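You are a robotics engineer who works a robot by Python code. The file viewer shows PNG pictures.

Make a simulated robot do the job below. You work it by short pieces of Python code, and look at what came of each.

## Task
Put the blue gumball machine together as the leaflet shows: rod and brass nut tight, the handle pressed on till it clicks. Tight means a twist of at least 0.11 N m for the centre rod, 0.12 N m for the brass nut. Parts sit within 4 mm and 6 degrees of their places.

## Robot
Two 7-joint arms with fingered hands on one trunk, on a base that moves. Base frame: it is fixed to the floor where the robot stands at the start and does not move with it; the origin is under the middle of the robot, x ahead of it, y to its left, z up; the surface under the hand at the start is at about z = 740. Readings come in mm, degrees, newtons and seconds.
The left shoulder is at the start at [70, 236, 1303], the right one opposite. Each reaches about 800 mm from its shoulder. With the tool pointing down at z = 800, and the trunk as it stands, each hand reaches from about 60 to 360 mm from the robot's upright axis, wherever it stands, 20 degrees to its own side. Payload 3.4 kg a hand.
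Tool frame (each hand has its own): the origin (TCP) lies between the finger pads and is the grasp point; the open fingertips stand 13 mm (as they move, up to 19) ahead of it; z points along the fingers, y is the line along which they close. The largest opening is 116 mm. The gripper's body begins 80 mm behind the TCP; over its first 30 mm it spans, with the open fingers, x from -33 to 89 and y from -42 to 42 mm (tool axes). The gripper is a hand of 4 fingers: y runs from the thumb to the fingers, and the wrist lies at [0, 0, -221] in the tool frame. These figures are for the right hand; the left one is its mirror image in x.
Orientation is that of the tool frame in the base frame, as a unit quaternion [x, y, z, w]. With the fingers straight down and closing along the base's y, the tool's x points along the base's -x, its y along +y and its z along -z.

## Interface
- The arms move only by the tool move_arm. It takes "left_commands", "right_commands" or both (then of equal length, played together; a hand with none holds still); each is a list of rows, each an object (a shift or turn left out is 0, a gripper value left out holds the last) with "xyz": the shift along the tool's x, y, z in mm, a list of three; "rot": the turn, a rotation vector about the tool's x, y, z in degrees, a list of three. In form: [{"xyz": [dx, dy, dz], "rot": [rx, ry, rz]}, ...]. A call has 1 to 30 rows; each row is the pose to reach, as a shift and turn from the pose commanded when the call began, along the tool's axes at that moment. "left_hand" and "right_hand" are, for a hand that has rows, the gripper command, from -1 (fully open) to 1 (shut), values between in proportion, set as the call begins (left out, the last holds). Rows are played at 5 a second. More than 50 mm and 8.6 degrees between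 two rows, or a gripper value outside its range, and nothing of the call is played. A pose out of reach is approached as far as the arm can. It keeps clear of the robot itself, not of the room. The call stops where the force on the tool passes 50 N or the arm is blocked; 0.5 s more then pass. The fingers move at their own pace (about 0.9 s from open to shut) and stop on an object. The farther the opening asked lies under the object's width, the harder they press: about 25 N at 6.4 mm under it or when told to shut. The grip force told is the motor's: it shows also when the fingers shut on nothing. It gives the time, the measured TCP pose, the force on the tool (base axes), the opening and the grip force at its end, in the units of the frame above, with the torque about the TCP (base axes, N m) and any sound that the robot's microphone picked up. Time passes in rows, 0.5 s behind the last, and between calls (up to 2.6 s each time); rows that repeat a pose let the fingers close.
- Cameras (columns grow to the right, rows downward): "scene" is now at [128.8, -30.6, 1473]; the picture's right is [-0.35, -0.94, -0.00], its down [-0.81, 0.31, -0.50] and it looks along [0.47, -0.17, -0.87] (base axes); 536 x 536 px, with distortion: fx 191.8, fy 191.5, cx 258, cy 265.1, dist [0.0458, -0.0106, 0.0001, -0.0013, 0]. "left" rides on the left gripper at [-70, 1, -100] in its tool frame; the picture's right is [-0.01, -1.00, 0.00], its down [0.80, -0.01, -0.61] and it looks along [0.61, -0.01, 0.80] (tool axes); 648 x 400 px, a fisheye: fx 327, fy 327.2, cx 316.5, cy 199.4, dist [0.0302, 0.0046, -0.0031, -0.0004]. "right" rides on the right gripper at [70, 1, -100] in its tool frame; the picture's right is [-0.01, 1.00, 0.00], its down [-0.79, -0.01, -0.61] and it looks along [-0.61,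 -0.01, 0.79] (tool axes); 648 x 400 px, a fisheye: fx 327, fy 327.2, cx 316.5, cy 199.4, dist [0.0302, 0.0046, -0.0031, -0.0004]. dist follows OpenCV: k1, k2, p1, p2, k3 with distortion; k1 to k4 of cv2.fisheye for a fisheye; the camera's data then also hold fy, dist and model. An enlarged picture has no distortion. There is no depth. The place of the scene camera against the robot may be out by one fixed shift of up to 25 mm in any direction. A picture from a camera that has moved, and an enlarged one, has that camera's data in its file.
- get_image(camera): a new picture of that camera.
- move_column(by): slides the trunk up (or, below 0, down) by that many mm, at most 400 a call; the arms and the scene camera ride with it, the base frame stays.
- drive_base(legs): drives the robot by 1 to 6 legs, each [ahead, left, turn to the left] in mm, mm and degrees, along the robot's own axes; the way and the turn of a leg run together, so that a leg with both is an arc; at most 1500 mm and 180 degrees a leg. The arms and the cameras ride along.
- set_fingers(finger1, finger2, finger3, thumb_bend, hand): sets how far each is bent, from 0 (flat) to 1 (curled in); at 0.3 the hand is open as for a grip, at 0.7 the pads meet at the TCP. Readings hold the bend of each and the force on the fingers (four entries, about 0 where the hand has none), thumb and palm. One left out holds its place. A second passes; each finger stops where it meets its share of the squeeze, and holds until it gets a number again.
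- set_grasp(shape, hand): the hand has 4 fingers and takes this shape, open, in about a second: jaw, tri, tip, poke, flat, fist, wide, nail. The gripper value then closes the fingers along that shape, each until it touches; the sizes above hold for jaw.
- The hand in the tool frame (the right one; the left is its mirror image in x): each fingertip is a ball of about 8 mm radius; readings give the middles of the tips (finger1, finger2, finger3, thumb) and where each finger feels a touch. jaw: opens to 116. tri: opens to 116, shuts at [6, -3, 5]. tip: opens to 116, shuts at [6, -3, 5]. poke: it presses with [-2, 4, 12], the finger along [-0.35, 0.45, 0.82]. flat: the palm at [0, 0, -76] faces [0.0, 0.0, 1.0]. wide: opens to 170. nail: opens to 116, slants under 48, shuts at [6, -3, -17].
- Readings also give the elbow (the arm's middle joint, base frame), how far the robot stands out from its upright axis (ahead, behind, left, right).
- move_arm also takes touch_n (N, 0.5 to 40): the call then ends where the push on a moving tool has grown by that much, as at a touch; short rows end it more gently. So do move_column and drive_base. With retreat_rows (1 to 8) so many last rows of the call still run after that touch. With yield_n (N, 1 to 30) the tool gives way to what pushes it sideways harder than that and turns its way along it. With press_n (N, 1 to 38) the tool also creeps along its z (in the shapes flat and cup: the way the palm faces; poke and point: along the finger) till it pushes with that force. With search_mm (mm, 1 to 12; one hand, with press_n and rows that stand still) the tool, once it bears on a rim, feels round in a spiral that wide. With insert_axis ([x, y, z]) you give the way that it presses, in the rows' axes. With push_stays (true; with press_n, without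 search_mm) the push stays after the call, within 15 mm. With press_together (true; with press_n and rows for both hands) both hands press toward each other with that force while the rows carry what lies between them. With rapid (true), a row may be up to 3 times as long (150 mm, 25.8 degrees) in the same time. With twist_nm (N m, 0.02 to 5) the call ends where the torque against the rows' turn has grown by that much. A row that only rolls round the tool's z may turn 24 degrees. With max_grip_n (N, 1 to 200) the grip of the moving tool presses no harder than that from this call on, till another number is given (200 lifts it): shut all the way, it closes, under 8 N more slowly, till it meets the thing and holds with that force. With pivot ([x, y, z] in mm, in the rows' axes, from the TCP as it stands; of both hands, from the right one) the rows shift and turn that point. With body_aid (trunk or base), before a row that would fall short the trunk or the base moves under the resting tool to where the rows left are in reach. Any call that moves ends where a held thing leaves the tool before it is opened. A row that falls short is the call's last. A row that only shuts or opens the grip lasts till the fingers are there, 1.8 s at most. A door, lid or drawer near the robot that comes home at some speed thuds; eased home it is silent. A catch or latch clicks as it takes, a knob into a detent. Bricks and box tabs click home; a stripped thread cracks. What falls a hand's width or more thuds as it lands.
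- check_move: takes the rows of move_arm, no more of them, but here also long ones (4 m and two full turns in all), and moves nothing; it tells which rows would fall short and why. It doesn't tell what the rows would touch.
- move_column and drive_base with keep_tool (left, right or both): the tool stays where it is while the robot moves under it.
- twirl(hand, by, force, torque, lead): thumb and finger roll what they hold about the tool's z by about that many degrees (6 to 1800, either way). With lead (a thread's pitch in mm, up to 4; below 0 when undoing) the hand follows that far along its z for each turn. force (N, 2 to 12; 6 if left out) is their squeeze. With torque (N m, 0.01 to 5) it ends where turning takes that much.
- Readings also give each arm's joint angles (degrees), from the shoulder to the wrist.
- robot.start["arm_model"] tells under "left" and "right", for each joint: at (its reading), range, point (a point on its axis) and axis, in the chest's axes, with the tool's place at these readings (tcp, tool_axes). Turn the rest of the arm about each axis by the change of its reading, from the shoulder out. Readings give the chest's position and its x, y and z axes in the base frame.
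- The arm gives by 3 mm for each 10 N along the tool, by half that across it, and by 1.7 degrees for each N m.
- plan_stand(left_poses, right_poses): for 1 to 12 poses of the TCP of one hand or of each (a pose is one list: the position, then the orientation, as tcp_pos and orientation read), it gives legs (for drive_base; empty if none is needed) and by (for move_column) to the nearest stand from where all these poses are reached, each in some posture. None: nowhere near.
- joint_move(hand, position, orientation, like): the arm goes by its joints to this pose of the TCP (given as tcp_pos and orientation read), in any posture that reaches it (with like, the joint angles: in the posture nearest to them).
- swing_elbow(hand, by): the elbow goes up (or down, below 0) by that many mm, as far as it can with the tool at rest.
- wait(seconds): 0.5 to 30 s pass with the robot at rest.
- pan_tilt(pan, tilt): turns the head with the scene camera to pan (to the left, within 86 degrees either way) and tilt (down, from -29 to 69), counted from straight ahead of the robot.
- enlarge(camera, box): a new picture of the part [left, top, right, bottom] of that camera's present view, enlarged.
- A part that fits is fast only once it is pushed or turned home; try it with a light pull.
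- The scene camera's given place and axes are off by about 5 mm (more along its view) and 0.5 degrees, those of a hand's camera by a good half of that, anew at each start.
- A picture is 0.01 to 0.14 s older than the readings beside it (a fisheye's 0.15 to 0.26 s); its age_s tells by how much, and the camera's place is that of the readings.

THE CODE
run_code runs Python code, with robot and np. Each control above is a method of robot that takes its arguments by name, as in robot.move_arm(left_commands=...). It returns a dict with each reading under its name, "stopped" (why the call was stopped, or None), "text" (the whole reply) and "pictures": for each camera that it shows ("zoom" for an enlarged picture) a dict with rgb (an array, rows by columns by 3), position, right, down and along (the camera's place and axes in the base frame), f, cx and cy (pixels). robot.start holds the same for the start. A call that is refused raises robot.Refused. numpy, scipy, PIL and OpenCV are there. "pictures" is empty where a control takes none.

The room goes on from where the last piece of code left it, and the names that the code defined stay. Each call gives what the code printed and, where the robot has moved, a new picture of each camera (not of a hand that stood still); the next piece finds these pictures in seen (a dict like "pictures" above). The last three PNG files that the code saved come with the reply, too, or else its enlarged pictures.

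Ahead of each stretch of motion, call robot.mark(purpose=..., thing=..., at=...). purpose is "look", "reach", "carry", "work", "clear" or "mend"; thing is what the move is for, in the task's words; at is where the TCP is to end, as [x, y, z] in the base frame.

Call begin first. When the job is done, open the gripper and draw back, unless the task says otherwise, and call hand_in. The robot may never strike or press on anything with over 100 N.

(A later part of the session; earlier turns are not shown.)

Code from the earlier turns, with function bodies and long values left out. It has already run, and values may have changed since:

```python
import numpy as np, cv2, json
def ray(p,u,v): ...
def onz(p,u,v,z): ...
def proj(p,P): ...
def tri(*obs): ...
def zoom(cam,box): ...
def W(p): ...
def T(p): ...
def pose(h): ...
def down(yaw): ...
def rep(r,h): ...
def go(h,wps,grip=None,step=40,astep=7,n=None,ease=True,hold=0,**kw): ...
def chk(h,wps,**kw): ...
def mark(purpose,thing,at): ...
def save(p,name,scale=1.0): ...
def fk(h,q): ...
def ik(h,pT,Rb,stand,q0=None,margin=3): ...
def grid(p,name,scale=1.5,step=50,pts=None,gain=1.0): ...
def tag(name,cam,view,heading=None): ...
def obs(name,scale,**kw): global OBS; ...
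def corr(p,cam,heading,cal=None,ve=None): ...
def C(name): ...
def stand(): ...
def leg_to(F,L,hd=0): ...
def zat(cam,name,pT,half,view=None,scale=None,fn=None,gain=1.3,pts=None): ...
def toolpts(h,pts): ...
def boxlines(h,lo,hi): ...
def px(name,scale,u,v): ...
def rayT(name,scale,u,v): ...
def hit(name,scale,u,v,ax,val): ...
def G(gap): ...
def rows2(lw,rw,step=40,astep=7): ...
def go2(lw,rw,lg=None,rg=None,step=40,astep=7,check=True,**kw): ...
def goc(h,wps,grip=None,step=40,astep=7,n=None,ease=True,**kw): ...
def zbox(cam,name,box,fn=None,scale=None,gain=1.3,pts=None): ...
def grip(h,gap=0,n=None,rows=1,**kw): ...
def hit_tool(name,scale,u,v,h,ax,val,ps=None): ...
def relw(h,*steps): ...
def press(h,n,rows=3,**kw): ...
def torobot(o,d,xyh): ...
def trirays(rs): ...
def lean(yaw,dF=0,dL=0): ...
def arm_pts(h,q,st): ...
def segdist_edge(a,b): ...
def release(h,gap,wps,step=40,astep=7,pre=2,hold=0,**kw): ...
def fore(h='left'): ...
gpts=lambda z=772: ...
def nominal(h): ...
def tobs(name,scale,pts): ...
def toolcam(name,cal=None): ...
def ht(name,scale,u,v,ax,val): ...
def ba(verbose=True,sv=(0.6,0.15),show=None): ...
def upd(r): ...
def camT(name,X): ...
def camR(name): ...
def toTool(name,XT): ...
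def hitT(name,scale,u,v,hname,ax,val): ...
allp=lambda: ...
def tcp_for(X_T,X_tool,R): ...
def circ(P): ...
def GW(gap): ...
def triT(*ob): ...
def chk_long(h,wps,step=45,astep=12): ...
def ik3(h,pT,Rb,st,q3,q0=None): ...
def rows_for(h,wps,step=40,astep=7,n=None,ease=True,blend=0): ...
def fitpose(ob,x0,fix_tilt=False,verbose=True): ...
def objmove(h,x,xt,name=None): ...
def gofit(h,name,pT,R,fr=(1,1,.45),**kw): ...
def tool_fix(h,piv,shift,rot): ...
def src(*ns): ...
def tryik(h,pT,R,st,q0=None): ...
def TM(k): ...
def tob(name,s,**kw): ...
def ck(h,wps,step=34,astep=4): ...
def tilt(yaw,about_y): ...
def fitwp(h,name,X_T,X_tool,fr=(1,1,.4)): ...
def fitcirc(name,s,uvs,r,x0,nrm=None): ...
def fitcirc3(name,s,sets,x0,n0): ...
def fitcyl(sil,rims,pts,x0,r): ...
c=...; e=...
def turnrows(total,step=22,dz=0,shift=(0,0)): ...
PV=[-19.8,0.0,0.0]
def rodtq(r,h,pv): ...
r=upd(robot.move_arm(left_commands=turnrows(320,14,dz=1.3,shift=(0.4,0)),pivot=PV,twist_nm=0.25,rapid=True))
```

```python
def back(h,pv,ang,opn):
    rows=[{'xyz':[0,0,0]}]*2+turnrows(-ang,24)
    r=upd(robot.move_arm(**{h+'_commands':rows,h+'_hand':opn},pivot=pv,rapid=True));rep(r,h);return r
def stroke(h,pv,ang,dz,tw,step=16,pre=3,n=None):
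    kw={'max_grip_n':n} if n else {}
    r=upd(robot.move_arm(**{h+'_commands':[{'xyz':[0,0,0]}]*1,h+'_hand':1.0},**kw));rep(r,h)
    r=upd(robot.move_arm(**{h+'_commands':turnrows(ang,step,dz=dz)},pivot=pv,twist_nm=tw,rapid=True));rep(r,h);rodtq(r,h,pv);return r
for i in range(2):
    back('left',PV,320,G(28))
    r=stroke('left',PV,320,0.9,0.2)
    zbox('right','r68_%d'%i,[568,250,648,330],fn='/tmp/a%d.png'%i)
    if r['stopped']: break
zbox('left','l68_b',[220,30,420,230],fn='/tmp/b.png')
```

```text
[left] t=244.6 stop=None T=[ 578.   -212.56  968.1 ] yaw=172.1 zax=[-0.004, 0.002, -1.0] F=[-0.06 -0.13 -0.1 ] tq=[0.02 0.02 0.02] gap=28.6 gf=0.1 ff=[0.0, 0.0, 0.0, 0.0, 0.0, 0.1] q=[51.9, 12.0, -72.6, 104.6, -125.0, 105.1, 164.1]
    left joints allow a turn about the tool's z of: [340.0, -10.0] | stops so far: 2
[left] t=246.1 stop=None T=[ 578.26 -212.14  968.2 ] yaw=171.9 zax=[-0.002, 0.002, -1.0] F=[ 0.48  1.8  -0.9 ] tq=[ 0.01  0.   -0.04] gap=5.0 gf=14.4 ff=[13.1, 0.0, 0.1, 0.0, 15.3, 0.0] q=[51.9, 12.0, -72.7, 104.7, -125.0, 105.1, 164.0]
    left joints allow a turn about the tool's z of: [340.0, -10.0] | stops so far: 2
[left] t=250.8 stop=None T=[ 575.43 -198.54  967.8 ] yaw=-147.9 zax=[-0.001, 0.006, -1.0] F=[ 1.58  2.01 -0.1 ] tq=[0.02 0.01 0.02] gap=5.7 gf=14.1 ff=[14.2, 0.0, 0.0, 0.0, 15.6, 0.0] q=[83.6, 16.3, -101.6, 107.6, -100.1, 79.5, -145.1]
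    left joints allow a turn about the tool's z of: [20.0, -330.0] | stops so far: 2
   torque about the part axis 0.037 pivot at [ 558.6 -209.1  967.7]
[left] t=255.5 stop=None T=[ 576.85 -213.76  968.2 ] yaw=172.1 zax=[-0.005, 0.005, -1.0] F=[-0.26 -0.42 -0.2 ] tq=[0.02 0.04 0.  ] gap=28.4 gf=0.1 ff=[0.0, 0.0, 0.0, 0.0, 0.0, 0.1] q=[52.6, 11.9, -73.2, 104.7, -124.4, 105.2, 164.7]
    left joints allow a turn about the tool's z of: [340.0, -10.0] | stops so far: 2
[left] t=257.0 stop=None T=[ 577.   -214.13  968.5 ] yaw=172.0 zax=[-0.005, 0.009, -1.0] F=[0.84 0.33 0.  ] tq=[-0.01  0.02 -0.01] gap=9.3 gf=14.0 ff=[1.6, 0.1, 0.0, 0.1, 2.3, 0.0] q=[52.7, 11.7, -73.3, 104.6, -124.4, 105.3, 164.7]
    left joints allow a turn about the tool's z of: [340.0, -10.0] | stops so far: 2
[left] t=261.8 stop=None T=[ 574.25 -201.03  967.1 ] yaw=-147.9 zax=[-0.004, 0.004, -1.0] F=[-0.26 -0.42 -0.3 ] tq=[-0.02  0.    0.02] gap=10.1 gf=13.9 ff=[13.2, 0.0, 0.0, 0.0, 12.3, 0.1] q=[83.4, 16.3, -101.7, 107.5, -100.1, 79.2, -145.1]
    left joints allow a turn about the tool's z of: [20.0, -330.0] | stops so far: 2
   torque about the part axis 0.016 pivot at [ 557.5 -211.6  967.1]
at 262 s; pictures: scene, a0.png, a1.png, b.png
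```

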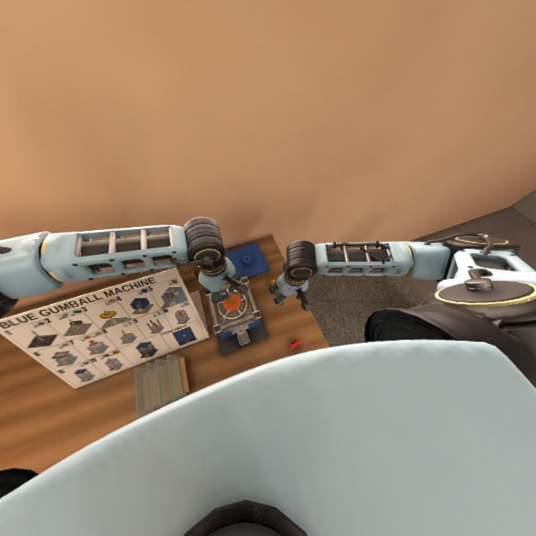

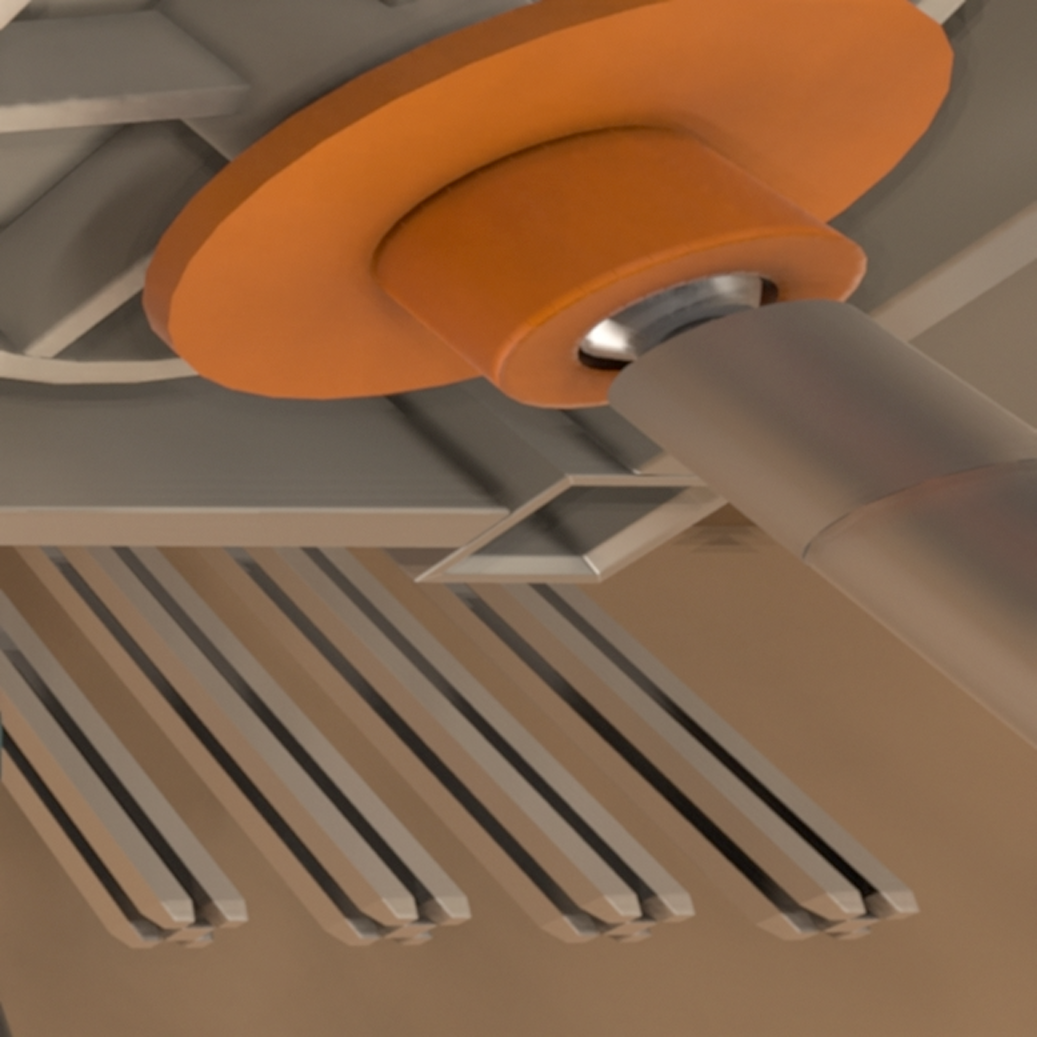

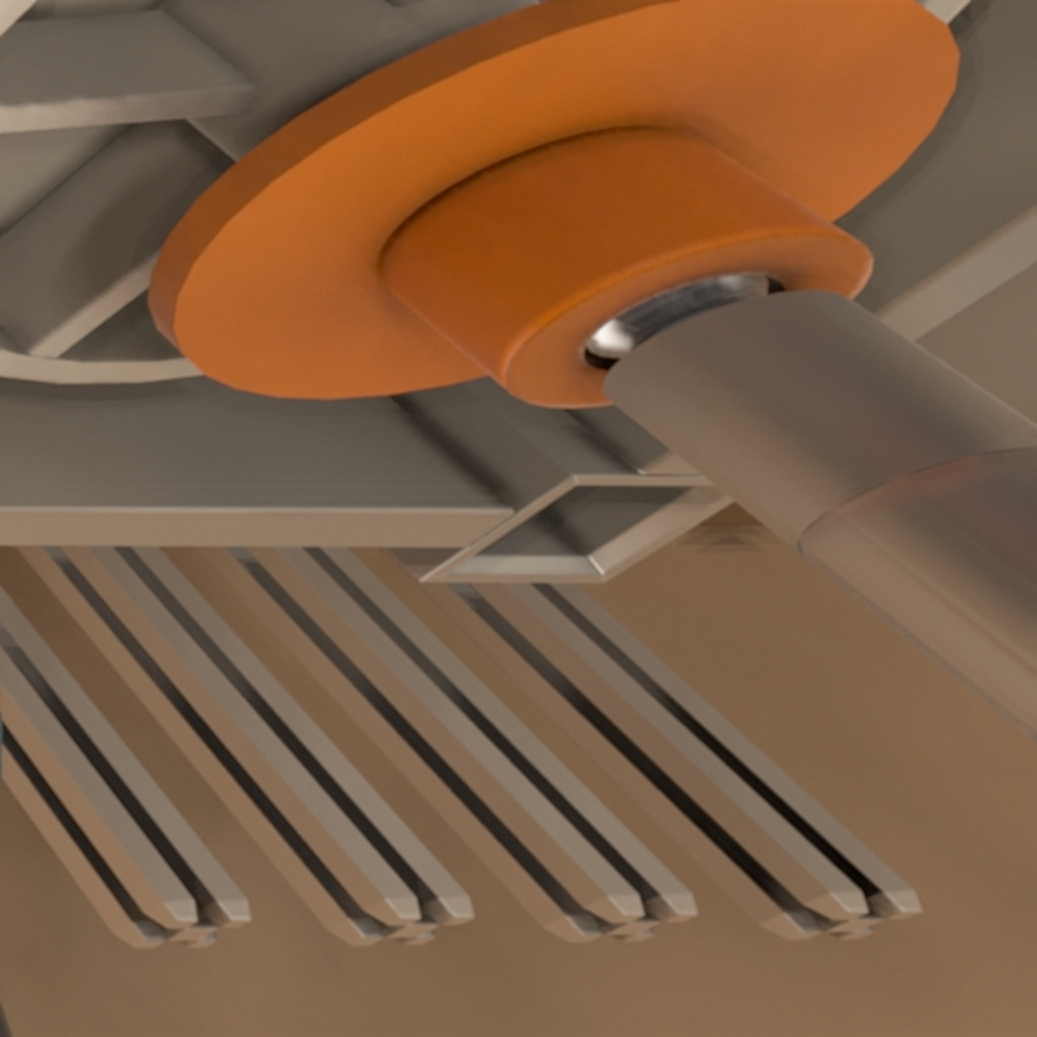

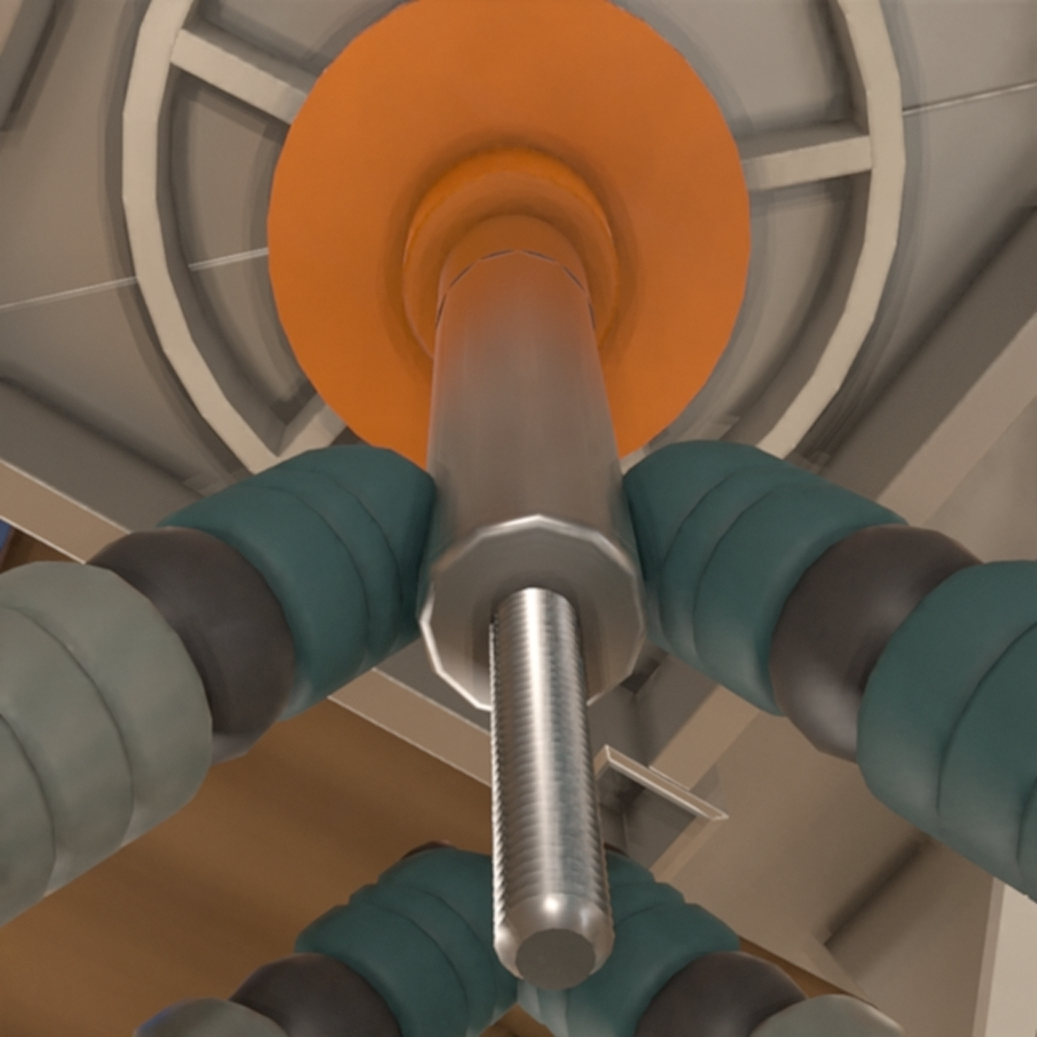

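```python
for i in range(2):
    back('left',PV,320,G(28))
    r=stroke('left',PV,320,0.9,0.15,step=14)
    zbox('right','r69_%d'%i,[568,250,648,330],fn='/tmp/a%d.png'%i)
    if r['stopped']: break
zbox('left','l69_b',[220,30,420,230],fn='/tmp/b.png')
```

```text
[left] t=266.3 stop=None T=[ 580.44 -212.79  967.8 ] yaw=172.1 zax=[-0.004, 0.002, -1.0] F=[-0.72  0.47 -0.2 ] tq=[-0.03  0.03  0.02] gap=27.5 gf=0.1 ff=[0.0, 0.0, 0.0, 0.1, 0.1, 0.0] q=[52.5, 12.3, -73.0, 104.6, -124.5, 104.8, 164.1]
    left joints allow a turn about the tool's z of: [340.0, -10.0] | stops so far: 2
[left] t=267.8 stop=None T=[ 580.69 -212.59  967.3 ] yaw=172.0 zax=[-0.004, -0.0, -1.0] F=[ 0.26  0.42 -0.7 ] tq=[-0.   -0.02 -0.05] gap=7.1 gf=7.0 ff=[4.6, 0.0, 0.0, 0.0, 5.3, 0.0] q=[52.4, 12.3, -73.0, 104.6, -124.5, 104.7, 164.1]
    left joints allow a turn about the tool's z of: [340.0, -10.0] | stops so far: 2
[left] t=273.1 stop=None T=[ 576.79 -197.9   965.8 ] yaw=-147.9 zax=[-0.003, 0.005, -1.0] F=[0.43 2.21 1.5 ] tq=[-0.02  0.05  0.  ] gap=6.6 gf=14.1 ff=[13.1, 0.1, 0.1, 0.0, 14.3, 0.1] q=[83.9, 16.3, -102.3, 107.4, -99.8, 78.8, -145.4]
    left joints allow a turn about the tool's z of: [20.0, -330.0] | stops so far: 2
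   torque about the part axis 0.033 pivot at [ 560.  -208.4  965.8]
[left] t=277.8 stop=None T=[ 579.93 -213.95  966.  ] yaw=172.2 zax=[-0.003, 0.008, -1.0] F=[ 0.02 -0.32  0.7 ] tq=[ 0.04 -0.01  0.  ] gap=28.6 gf=0.0 ff=[0.0, 0.0, 0.0, 0.0, 0.1, 0.1] q=[53.0, 12.1, -73.8, 104.2, -124.2, 104.4, 164.7]
    left joints allow a turn about the tool's z of: [340.0, -10.0] | stops so far: 2
[left] t=279.3 stop=None T=[ 579.86 -213.77  965.8 ] yaw=172.1 zax=[-0.003, 0.008, -1.0] F=[ 0.17 -0.15  0.3 ] tq=[ 0.03 -0.04  0.03] gap=7.9 gf=8.1 ff=[0.5, 0.1, 0.1, 0.0, 0.8, 0.1] q=[53.0, 12.1, -73.9, 104.2, -124.2, 104.4, 164.6]
    left joints allow a turn about the tool's z of: [340.0, -10.0] | stops so far: 2
[left] t=285.6 stop=stopped in row 23 (left hand): the torque grew by the amount asked; the commanded pose is now the measured one T=[ 565.68 -206.31  963.8 ] yaw=-148.5 zax=[-0.012, -0.004, -1.0] F=[-12.27  -9.83   0.  ] tq=[-0.01  0.01  0.09] gap=6.8 gf=13.8 ff=[8.9, 0.1, 0.0, 0.1, 13.0, 0.0] q=[83.6, 15.5, -102.6, 107.8, -99.8, 77.9, -144.7]
    left joints allow a turn about the tool's z of: [20.0, -330.0] | stops so far: 2 | stopped in row 23 (left hand): the torque grew by the amount asked; the commanded pose is now the measured one
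   torque about the part axis 0.051 pivot at [ 548.8 -216.7  964. ]
at 286 s; pictures: scene, left, a0.png, a1.png, b.png
```

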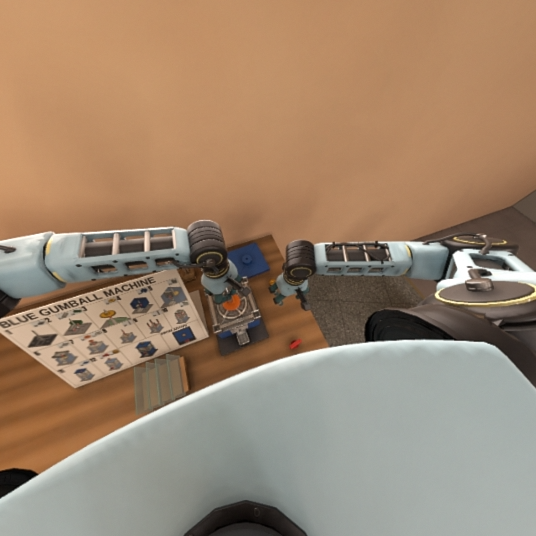

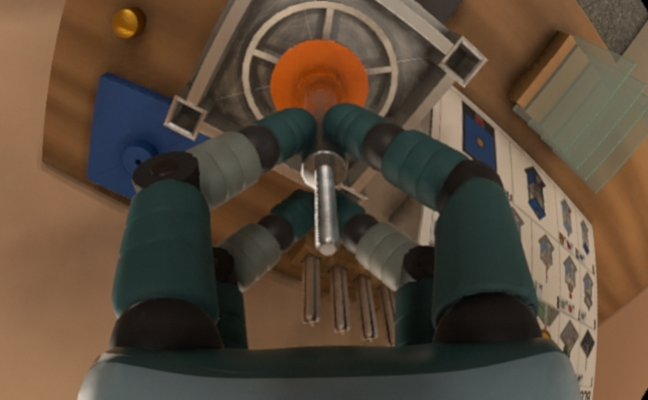

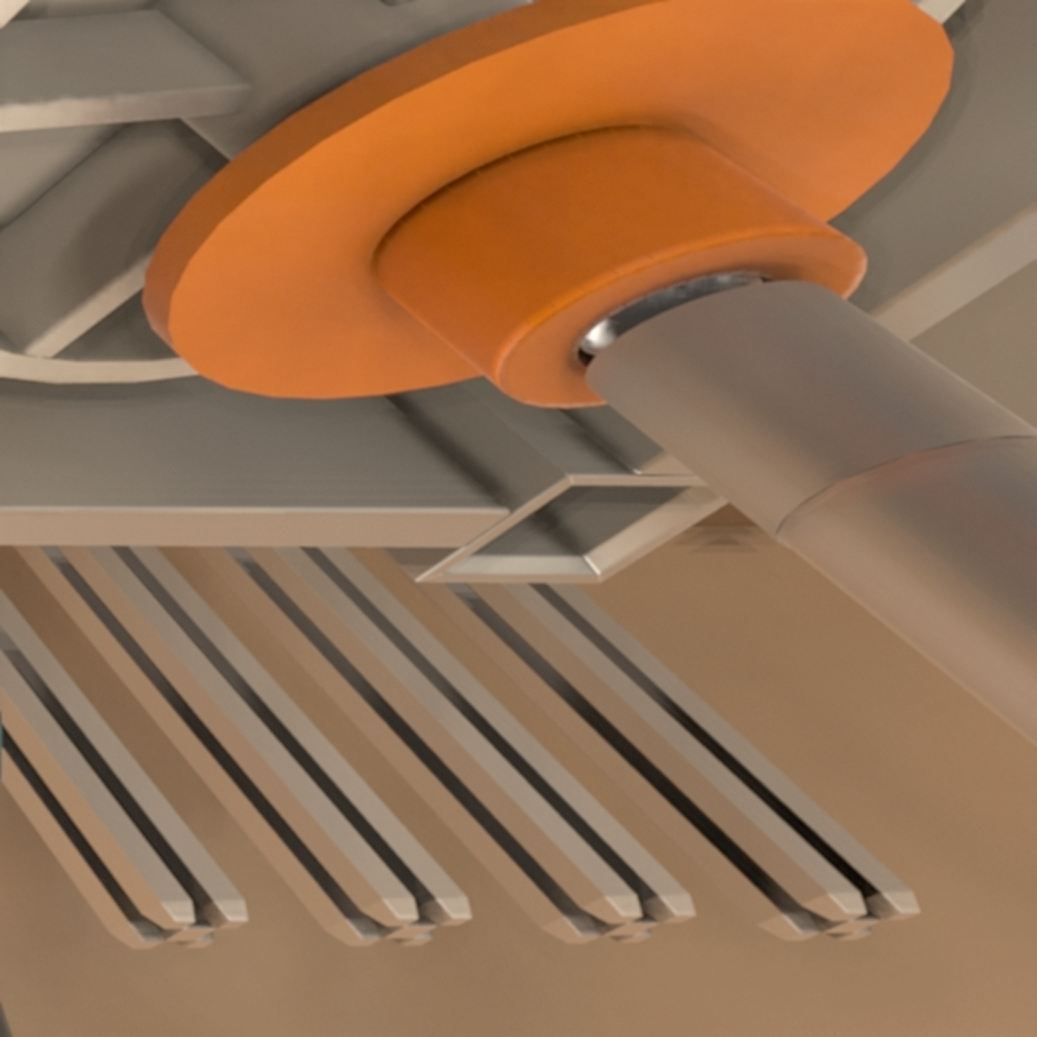

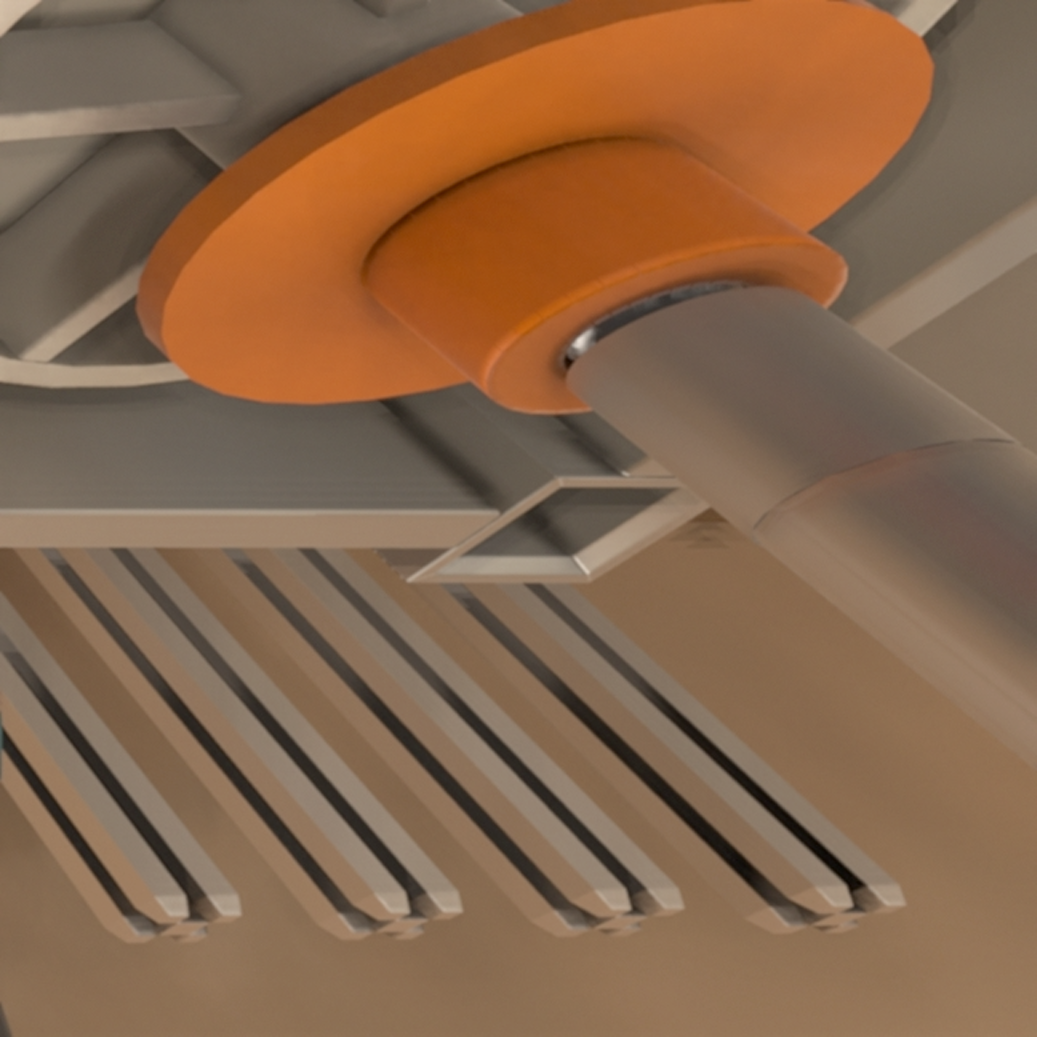

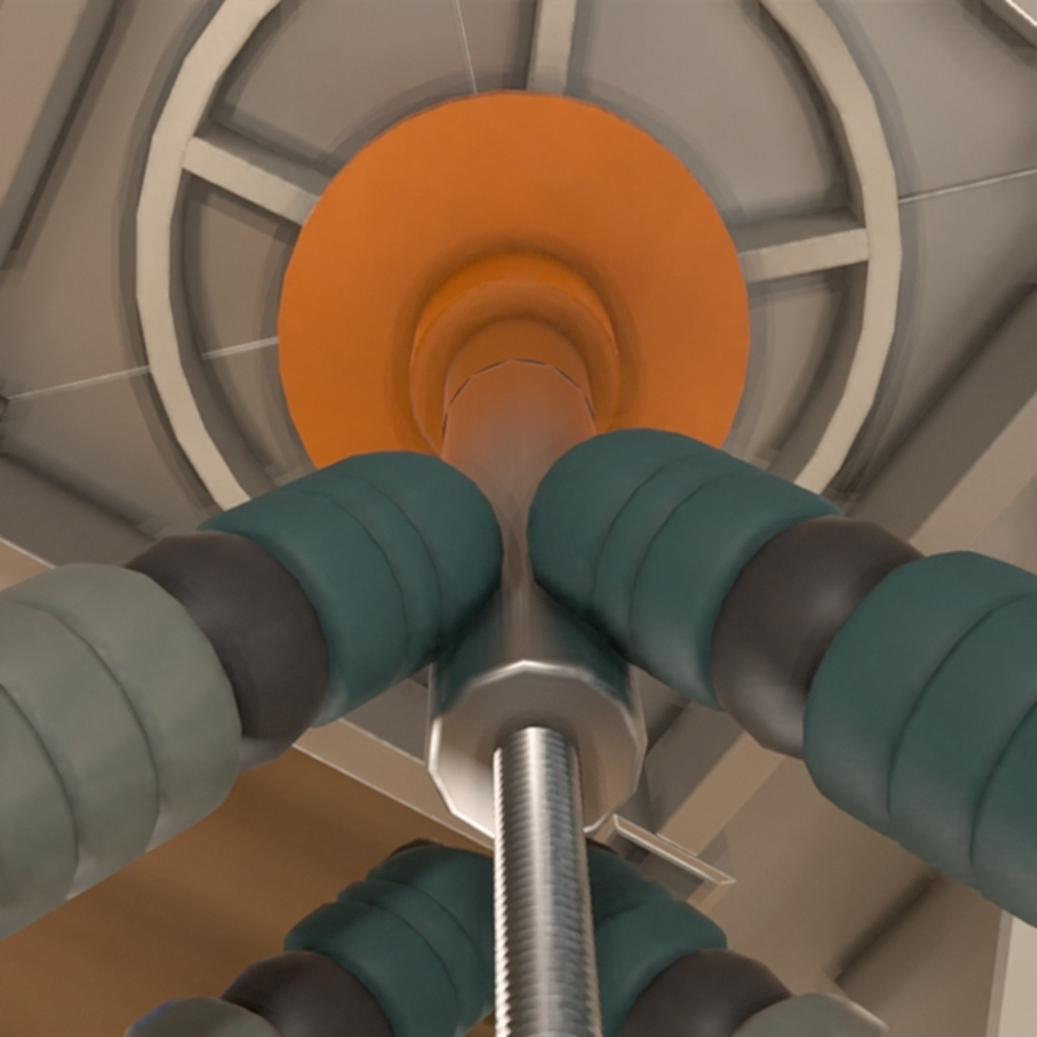

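```python
R1=down(-148+75);p1=tcp_for([558.2,-210.0,960.5],[-19.6,0,4.5],R1)
p0,R0=pose('left');pm=tcp_for([558.2,-210.0,960.5],[-19.6,0,4.5],down(-140))
rows=[{'xyz':[0,0,0]}]*2+rows_for('left',[(pm,down(-140)),(tcp_for([558.2,-210.0,960.5],[-19.6,0,4.5],down(-106)),down(-106)),(p1,R1)],6,8.3,ease=False);rows+=[rows[-1]]*2
r=upd(robot.move_arm(left_commands=rows,left_hand=G(28)));rep(r,'left');print(r['left_mean force'])
zbox('right','r70_b',[568,250,648,330],fn='/tmp/a.png')
zbox('left','l70_b',[220,30,420,230],fn='/tmp/b.png')
```

```text
[left] t=290.9 stop=None T=[ 556.03 -189.25  965.5 ] yaw=-72.3 zax=[0.005, 0.002, -1.0] F=[0.58 0.44 0.3 ] tq=[0.01 0.04 0.  ] gap=27.0 gf=0.0 ff=[0.1, 0.1, 0.0, 0.0, 0.0, 0.1] q=[79.4, 19.4, -99.2, 113.1, -104.7, 82.5, -66.8]
    left joints allow a turn about the tool's z of: [100.0, -260.0] | stops so far: 2
[-0.44, 0.01, 0.22]
at 291 s; pictures: scene, left, a.png, b.png
```

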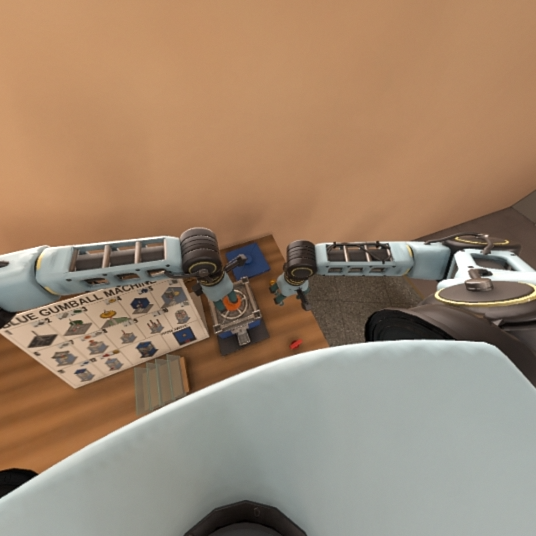

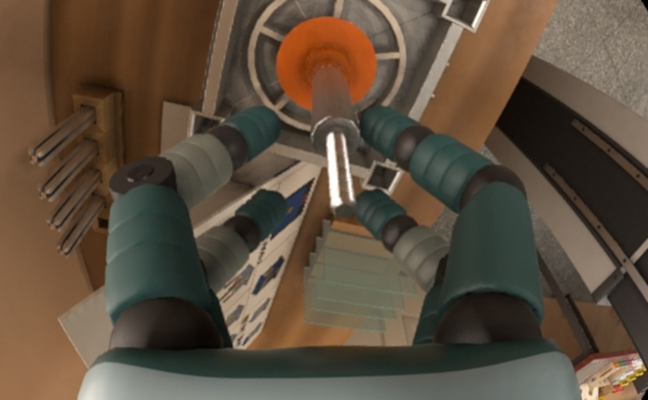

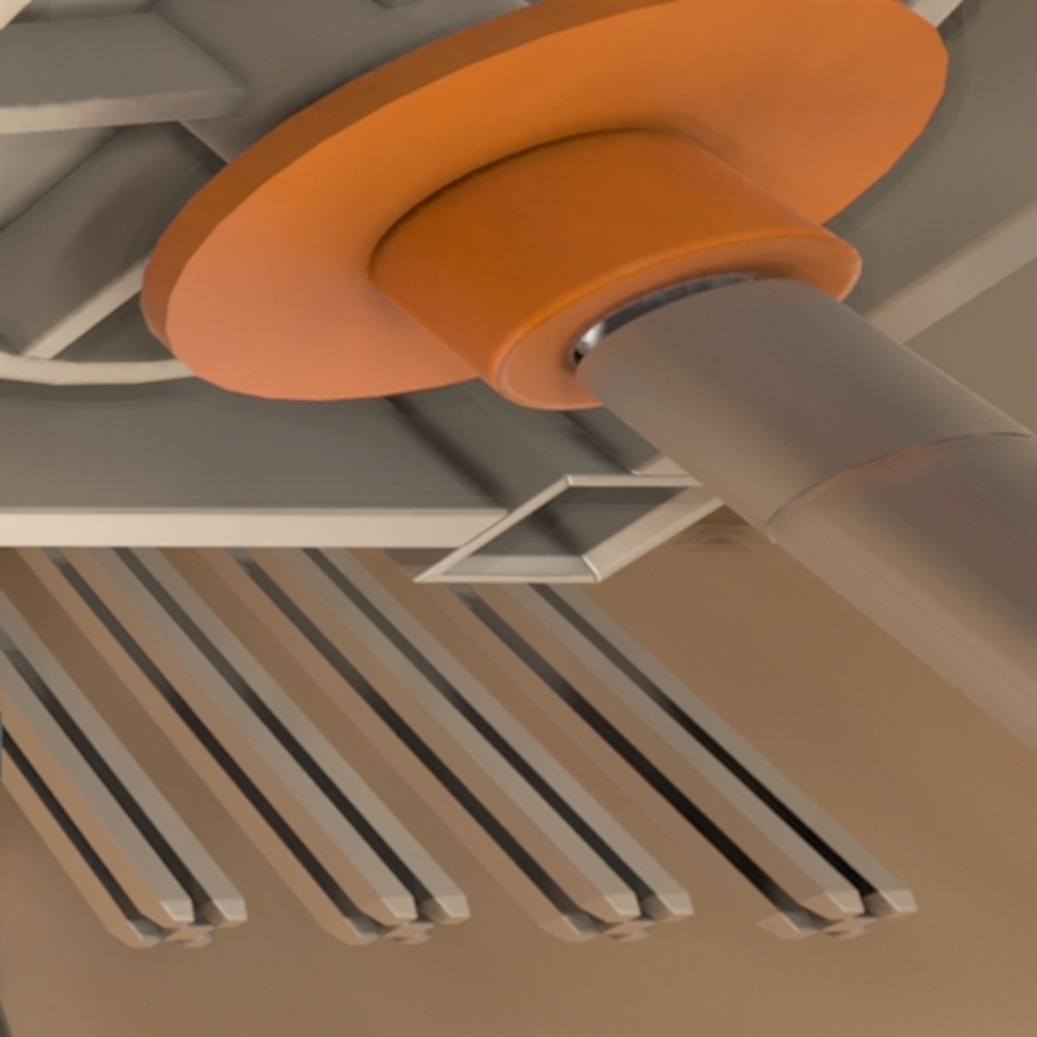

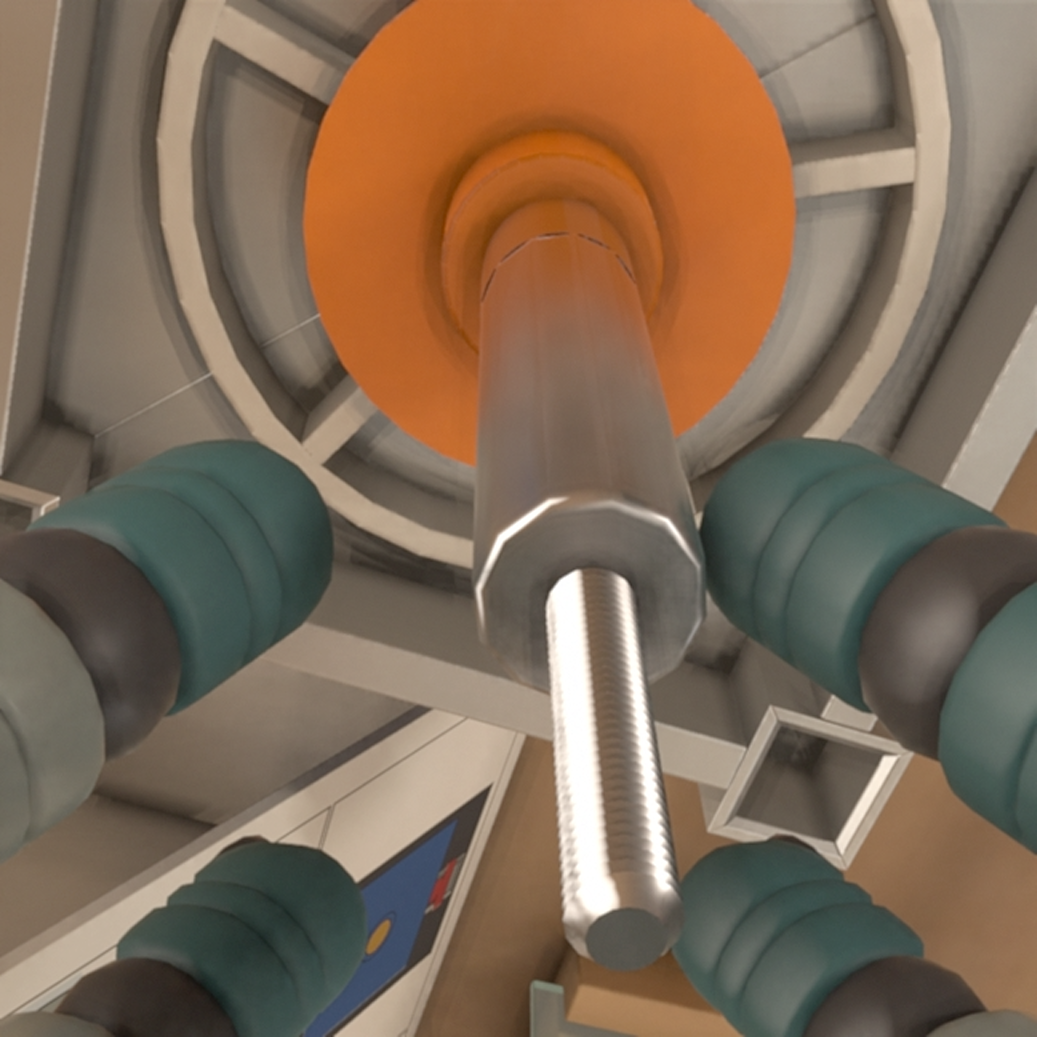

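```python
c,e=fitcirc('l70_b',1.6,[(474,598),(492,543),(527,510),(570,493),(640,502),(685,532),(707,590),(700,630),(672,670),(500,662)],8.0,[-19,0,-6],[0,0,-1]);print(c,e)
sh=[float(c[0]+19.6),float(c[1]-0.2),1.5]
r=upd(robot.move_arm(left_commands=[{'xyz':[sh[0]*.6,sh[1]*.6,1]},{'xyz':sh}]));rep(r,'left')
r=grip('left',0,24,rows=4)
zbox('left','l71_b',[220,30,420,230],fn='/tmp/b.png')
print([l for l in r['text'].split('\n') if 'mean' in l or 'torque' in l])
```

```text
[-20.96  -4.51  -7.62] 0.17
[left] t=291.7 stop=None T=[ 550.65 -192.53  963.6 ] yaw=-72.3 zax=[0.004, 0.003, -1.0] F=[-0.4   0.49 -0.2 ] tq=[0.02 0.02 0.03] gap=27.0 gf=0.0 ff=[0.0, 0.0, 0.1, 0.0, 0.1, 0.0] q=[79.1, 18.7, -99.4, 113.2, -105.0, 82.5, -65.9]
    left joints allow a turn about the tool's z of: [100.0, -250.0] | stops so far: 2
[left] t=293.4 stop=None T=[ 551.03 -191.3   963.7 ] yaw=-72.3 zax=[0.004, 0.003, -1.0] F=[-1.71 -0.56  0.6 ] tq=[ 0.01  0.04 -0.02] gap=7.0 gf=23.9 ff=[21.8, 0.0, 0.1, 0.1, 23.3, 0.0] q=[79.1, 18.6, -99.5, 113.2, -105.0, 82.5, -65.9]
    left joints allow a turn about the tool's z of: [100.0, -250.0] | stops so far: 2
   tips [[-19.0, 14.2, 4.2], [18.6, 6.0, 2.5], [19.0, -5.4, 4.0], [-19.2, -11.0, 4.2]]
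['left_mean force: [-0.63, 0.19, 0.1]', 'left_torque: [0.02, 0.03, -0.02]', 'right_mean force: [0.0, 0.0, 0.05]', 'right_torque: [0.02, 0.03, -0.02]']
at 293 s; pictures: scene, left, b.png
```

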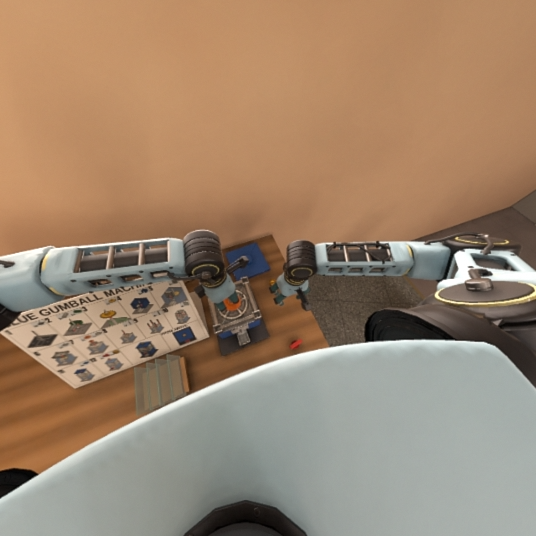

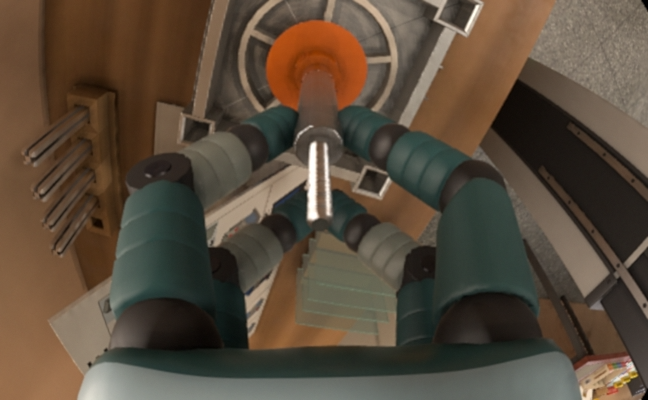

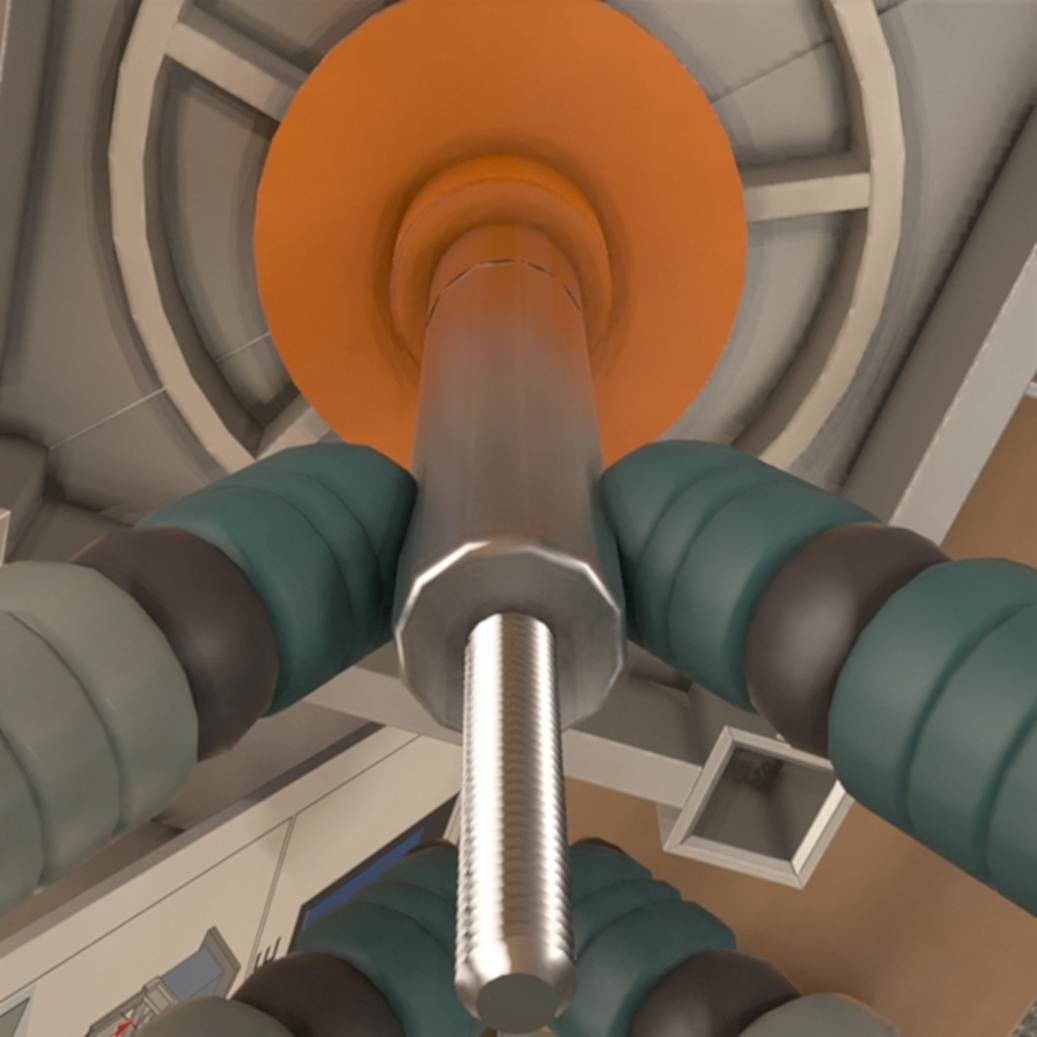

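```python
PV=[-19.1,0.8,0.0]
def tq_axis(r,h,pv):
    p,R=pose(h);rv=R.apply(pv)/1000.;F=np.array(r.get(h+'_mean force',r[h+'_ft_force']));return float((np.array(r[h+'_torque'])-np.cross(rv,F))[2]),T(F)
def twist(h,pv,ang,step=4):
    rows=turnrows(ang,step);rows+=[rows[-1]]*2
    r=upd(robot.move_arm(**{h+'_commands':rows},pivot=pv));t,F=tq_axis(r,h,pv)
    print('t',r['t'],'torque',round(t,3),'F',F,'ff',r[h+'_finger forces'],r['stopped'],[l for l in r['text'].split('\n') if 'sound' in l or 'heard' in l]);return t,F
for i in range(3):
    t,F=twist('left',PV,10)
    zbox('left','l72_%d'%i,[270,70,370,170],fn='/tmp/a%d.png'%i)
    if t>0.15 or np.linalg.norm(F)>7: break
```

```text
t 294.6 torque 0.178 F [-3.48 -0.65 -0.15] ff [22.5, 0.1, 0.1, 0.0, 25.7, 0.0] None []
at 295 s; pictures: scene, left, a0.png
```

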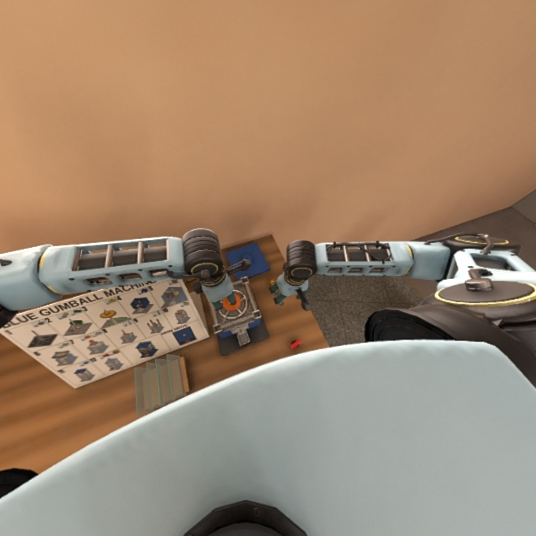

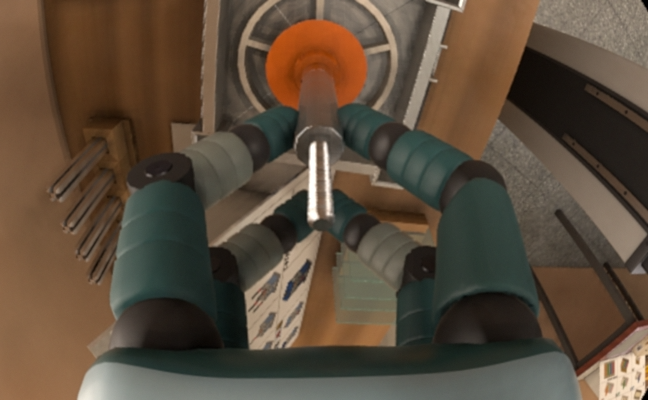

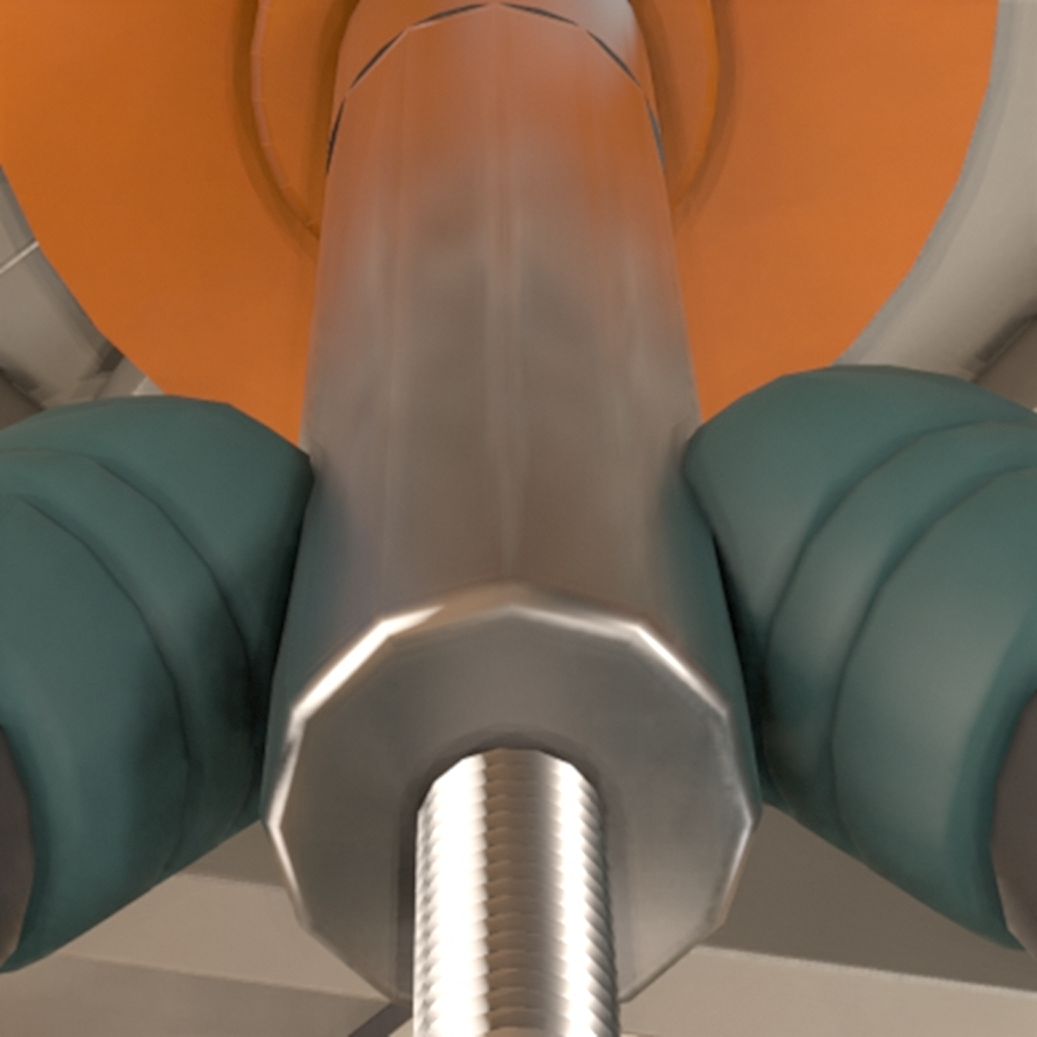

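```python
for i in range(2):
    r=upd(robot.wait(seconds=0.5));print(tq_axis(r,'left',PV),r['left_torque'],r['left_ft_force'])
print(r['text'])
```

```text
(0.16934210535497263, array([-3.11, -0.27,  0.34])) [0.01, 0.01, 0.11] [-2.1, 0.6, -0.5]
(0.15872828531446148, array([-4.68, -0.19,  0.11])) [0.03, 0.0, 0.07] [-4.1, 0.7, 0.6]
t: 295.6
left_tcp_pos: [448.5, -379.8, 962.6]
left_orientation: [0.786, 0.618, 0.002, 0.001]
left_ft_force: [-4.1, 0.7, 0.6]
left_mean force: [-4.43, 1.52, 0.11]
left_torque: [0.03, 0.0, 0.07]
left_finger_gap: 6.9
left_finger_force: 23.9
left_shape: jaw
left_bend: [0.67, 0.72, 0.72, 0.67]
left_finger forces: [22.1, 0.0, 0.0, 0.0, 26.7, 0.1]
left_fingertips: [[-19.1, 13.2, 4.0], [18.6, 6.0, 2.5], [19.0, -5.4, 4.0], [-20.1, -12.3, 4.4]]
left_touch: [[-19.1, 8.8, 3.8], -, -, [-19.4, -7.0, 3.7]]
left_joint angles: [79.9, 18.9, -100.0, 112.6, -104.4, 81.7, -76.7]
left_elbow: [554.8, -97.5, 1235.5]
right_tcp_pos: [344.1, -550.5, 880.4]
right_orientation: [0.185, 0.983, 0.001, -0.001]
right_ft_force: [-0.6, 0.3, -0.1]
right_mean force: [-0.1, 0.06, 0.01]
right_torque: [0.0, -0.01, -0.03]
right_finger_gap: 44.8
right_finger_force: 0.1
right_shape: wide
right_bend: [0.55, 0.54, 0.55, 0.54]
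right_finger forces: [0.0, 0.1, 0.1, 0.1, 0.0, 0.0]
right_fingertips: [[18.6, 29.1, 5.0], [-19.1, 31.0, 5.4], [-18.8, -30.3, 5.2], [19.4, -29.3, 4.4]]
right_joint angles: [28.9, 61.5, -66.8, 130.5, 48.9, -82.9, -24.3]
right_elbow: [111.7, -740.1, 1158.3]
trunk travel left (down, up): [-795.0, 145.0]
robot x, y, heading: [141.9, -254.5, -21.4]
stands out: [405.0, 263.0, 353.0, 532.0]
chest position: [139.7, -257.1, 1288.3]
chest axes: [[0.9319, -0.3626, -0.0013], [0.3626, 0.9319, 0.001], [0.0009, -0.0014, 1.0]]
head pan, tilt: [-20.6, 60.0]
stops so far: 2
at 296 s; pictures: scene
```

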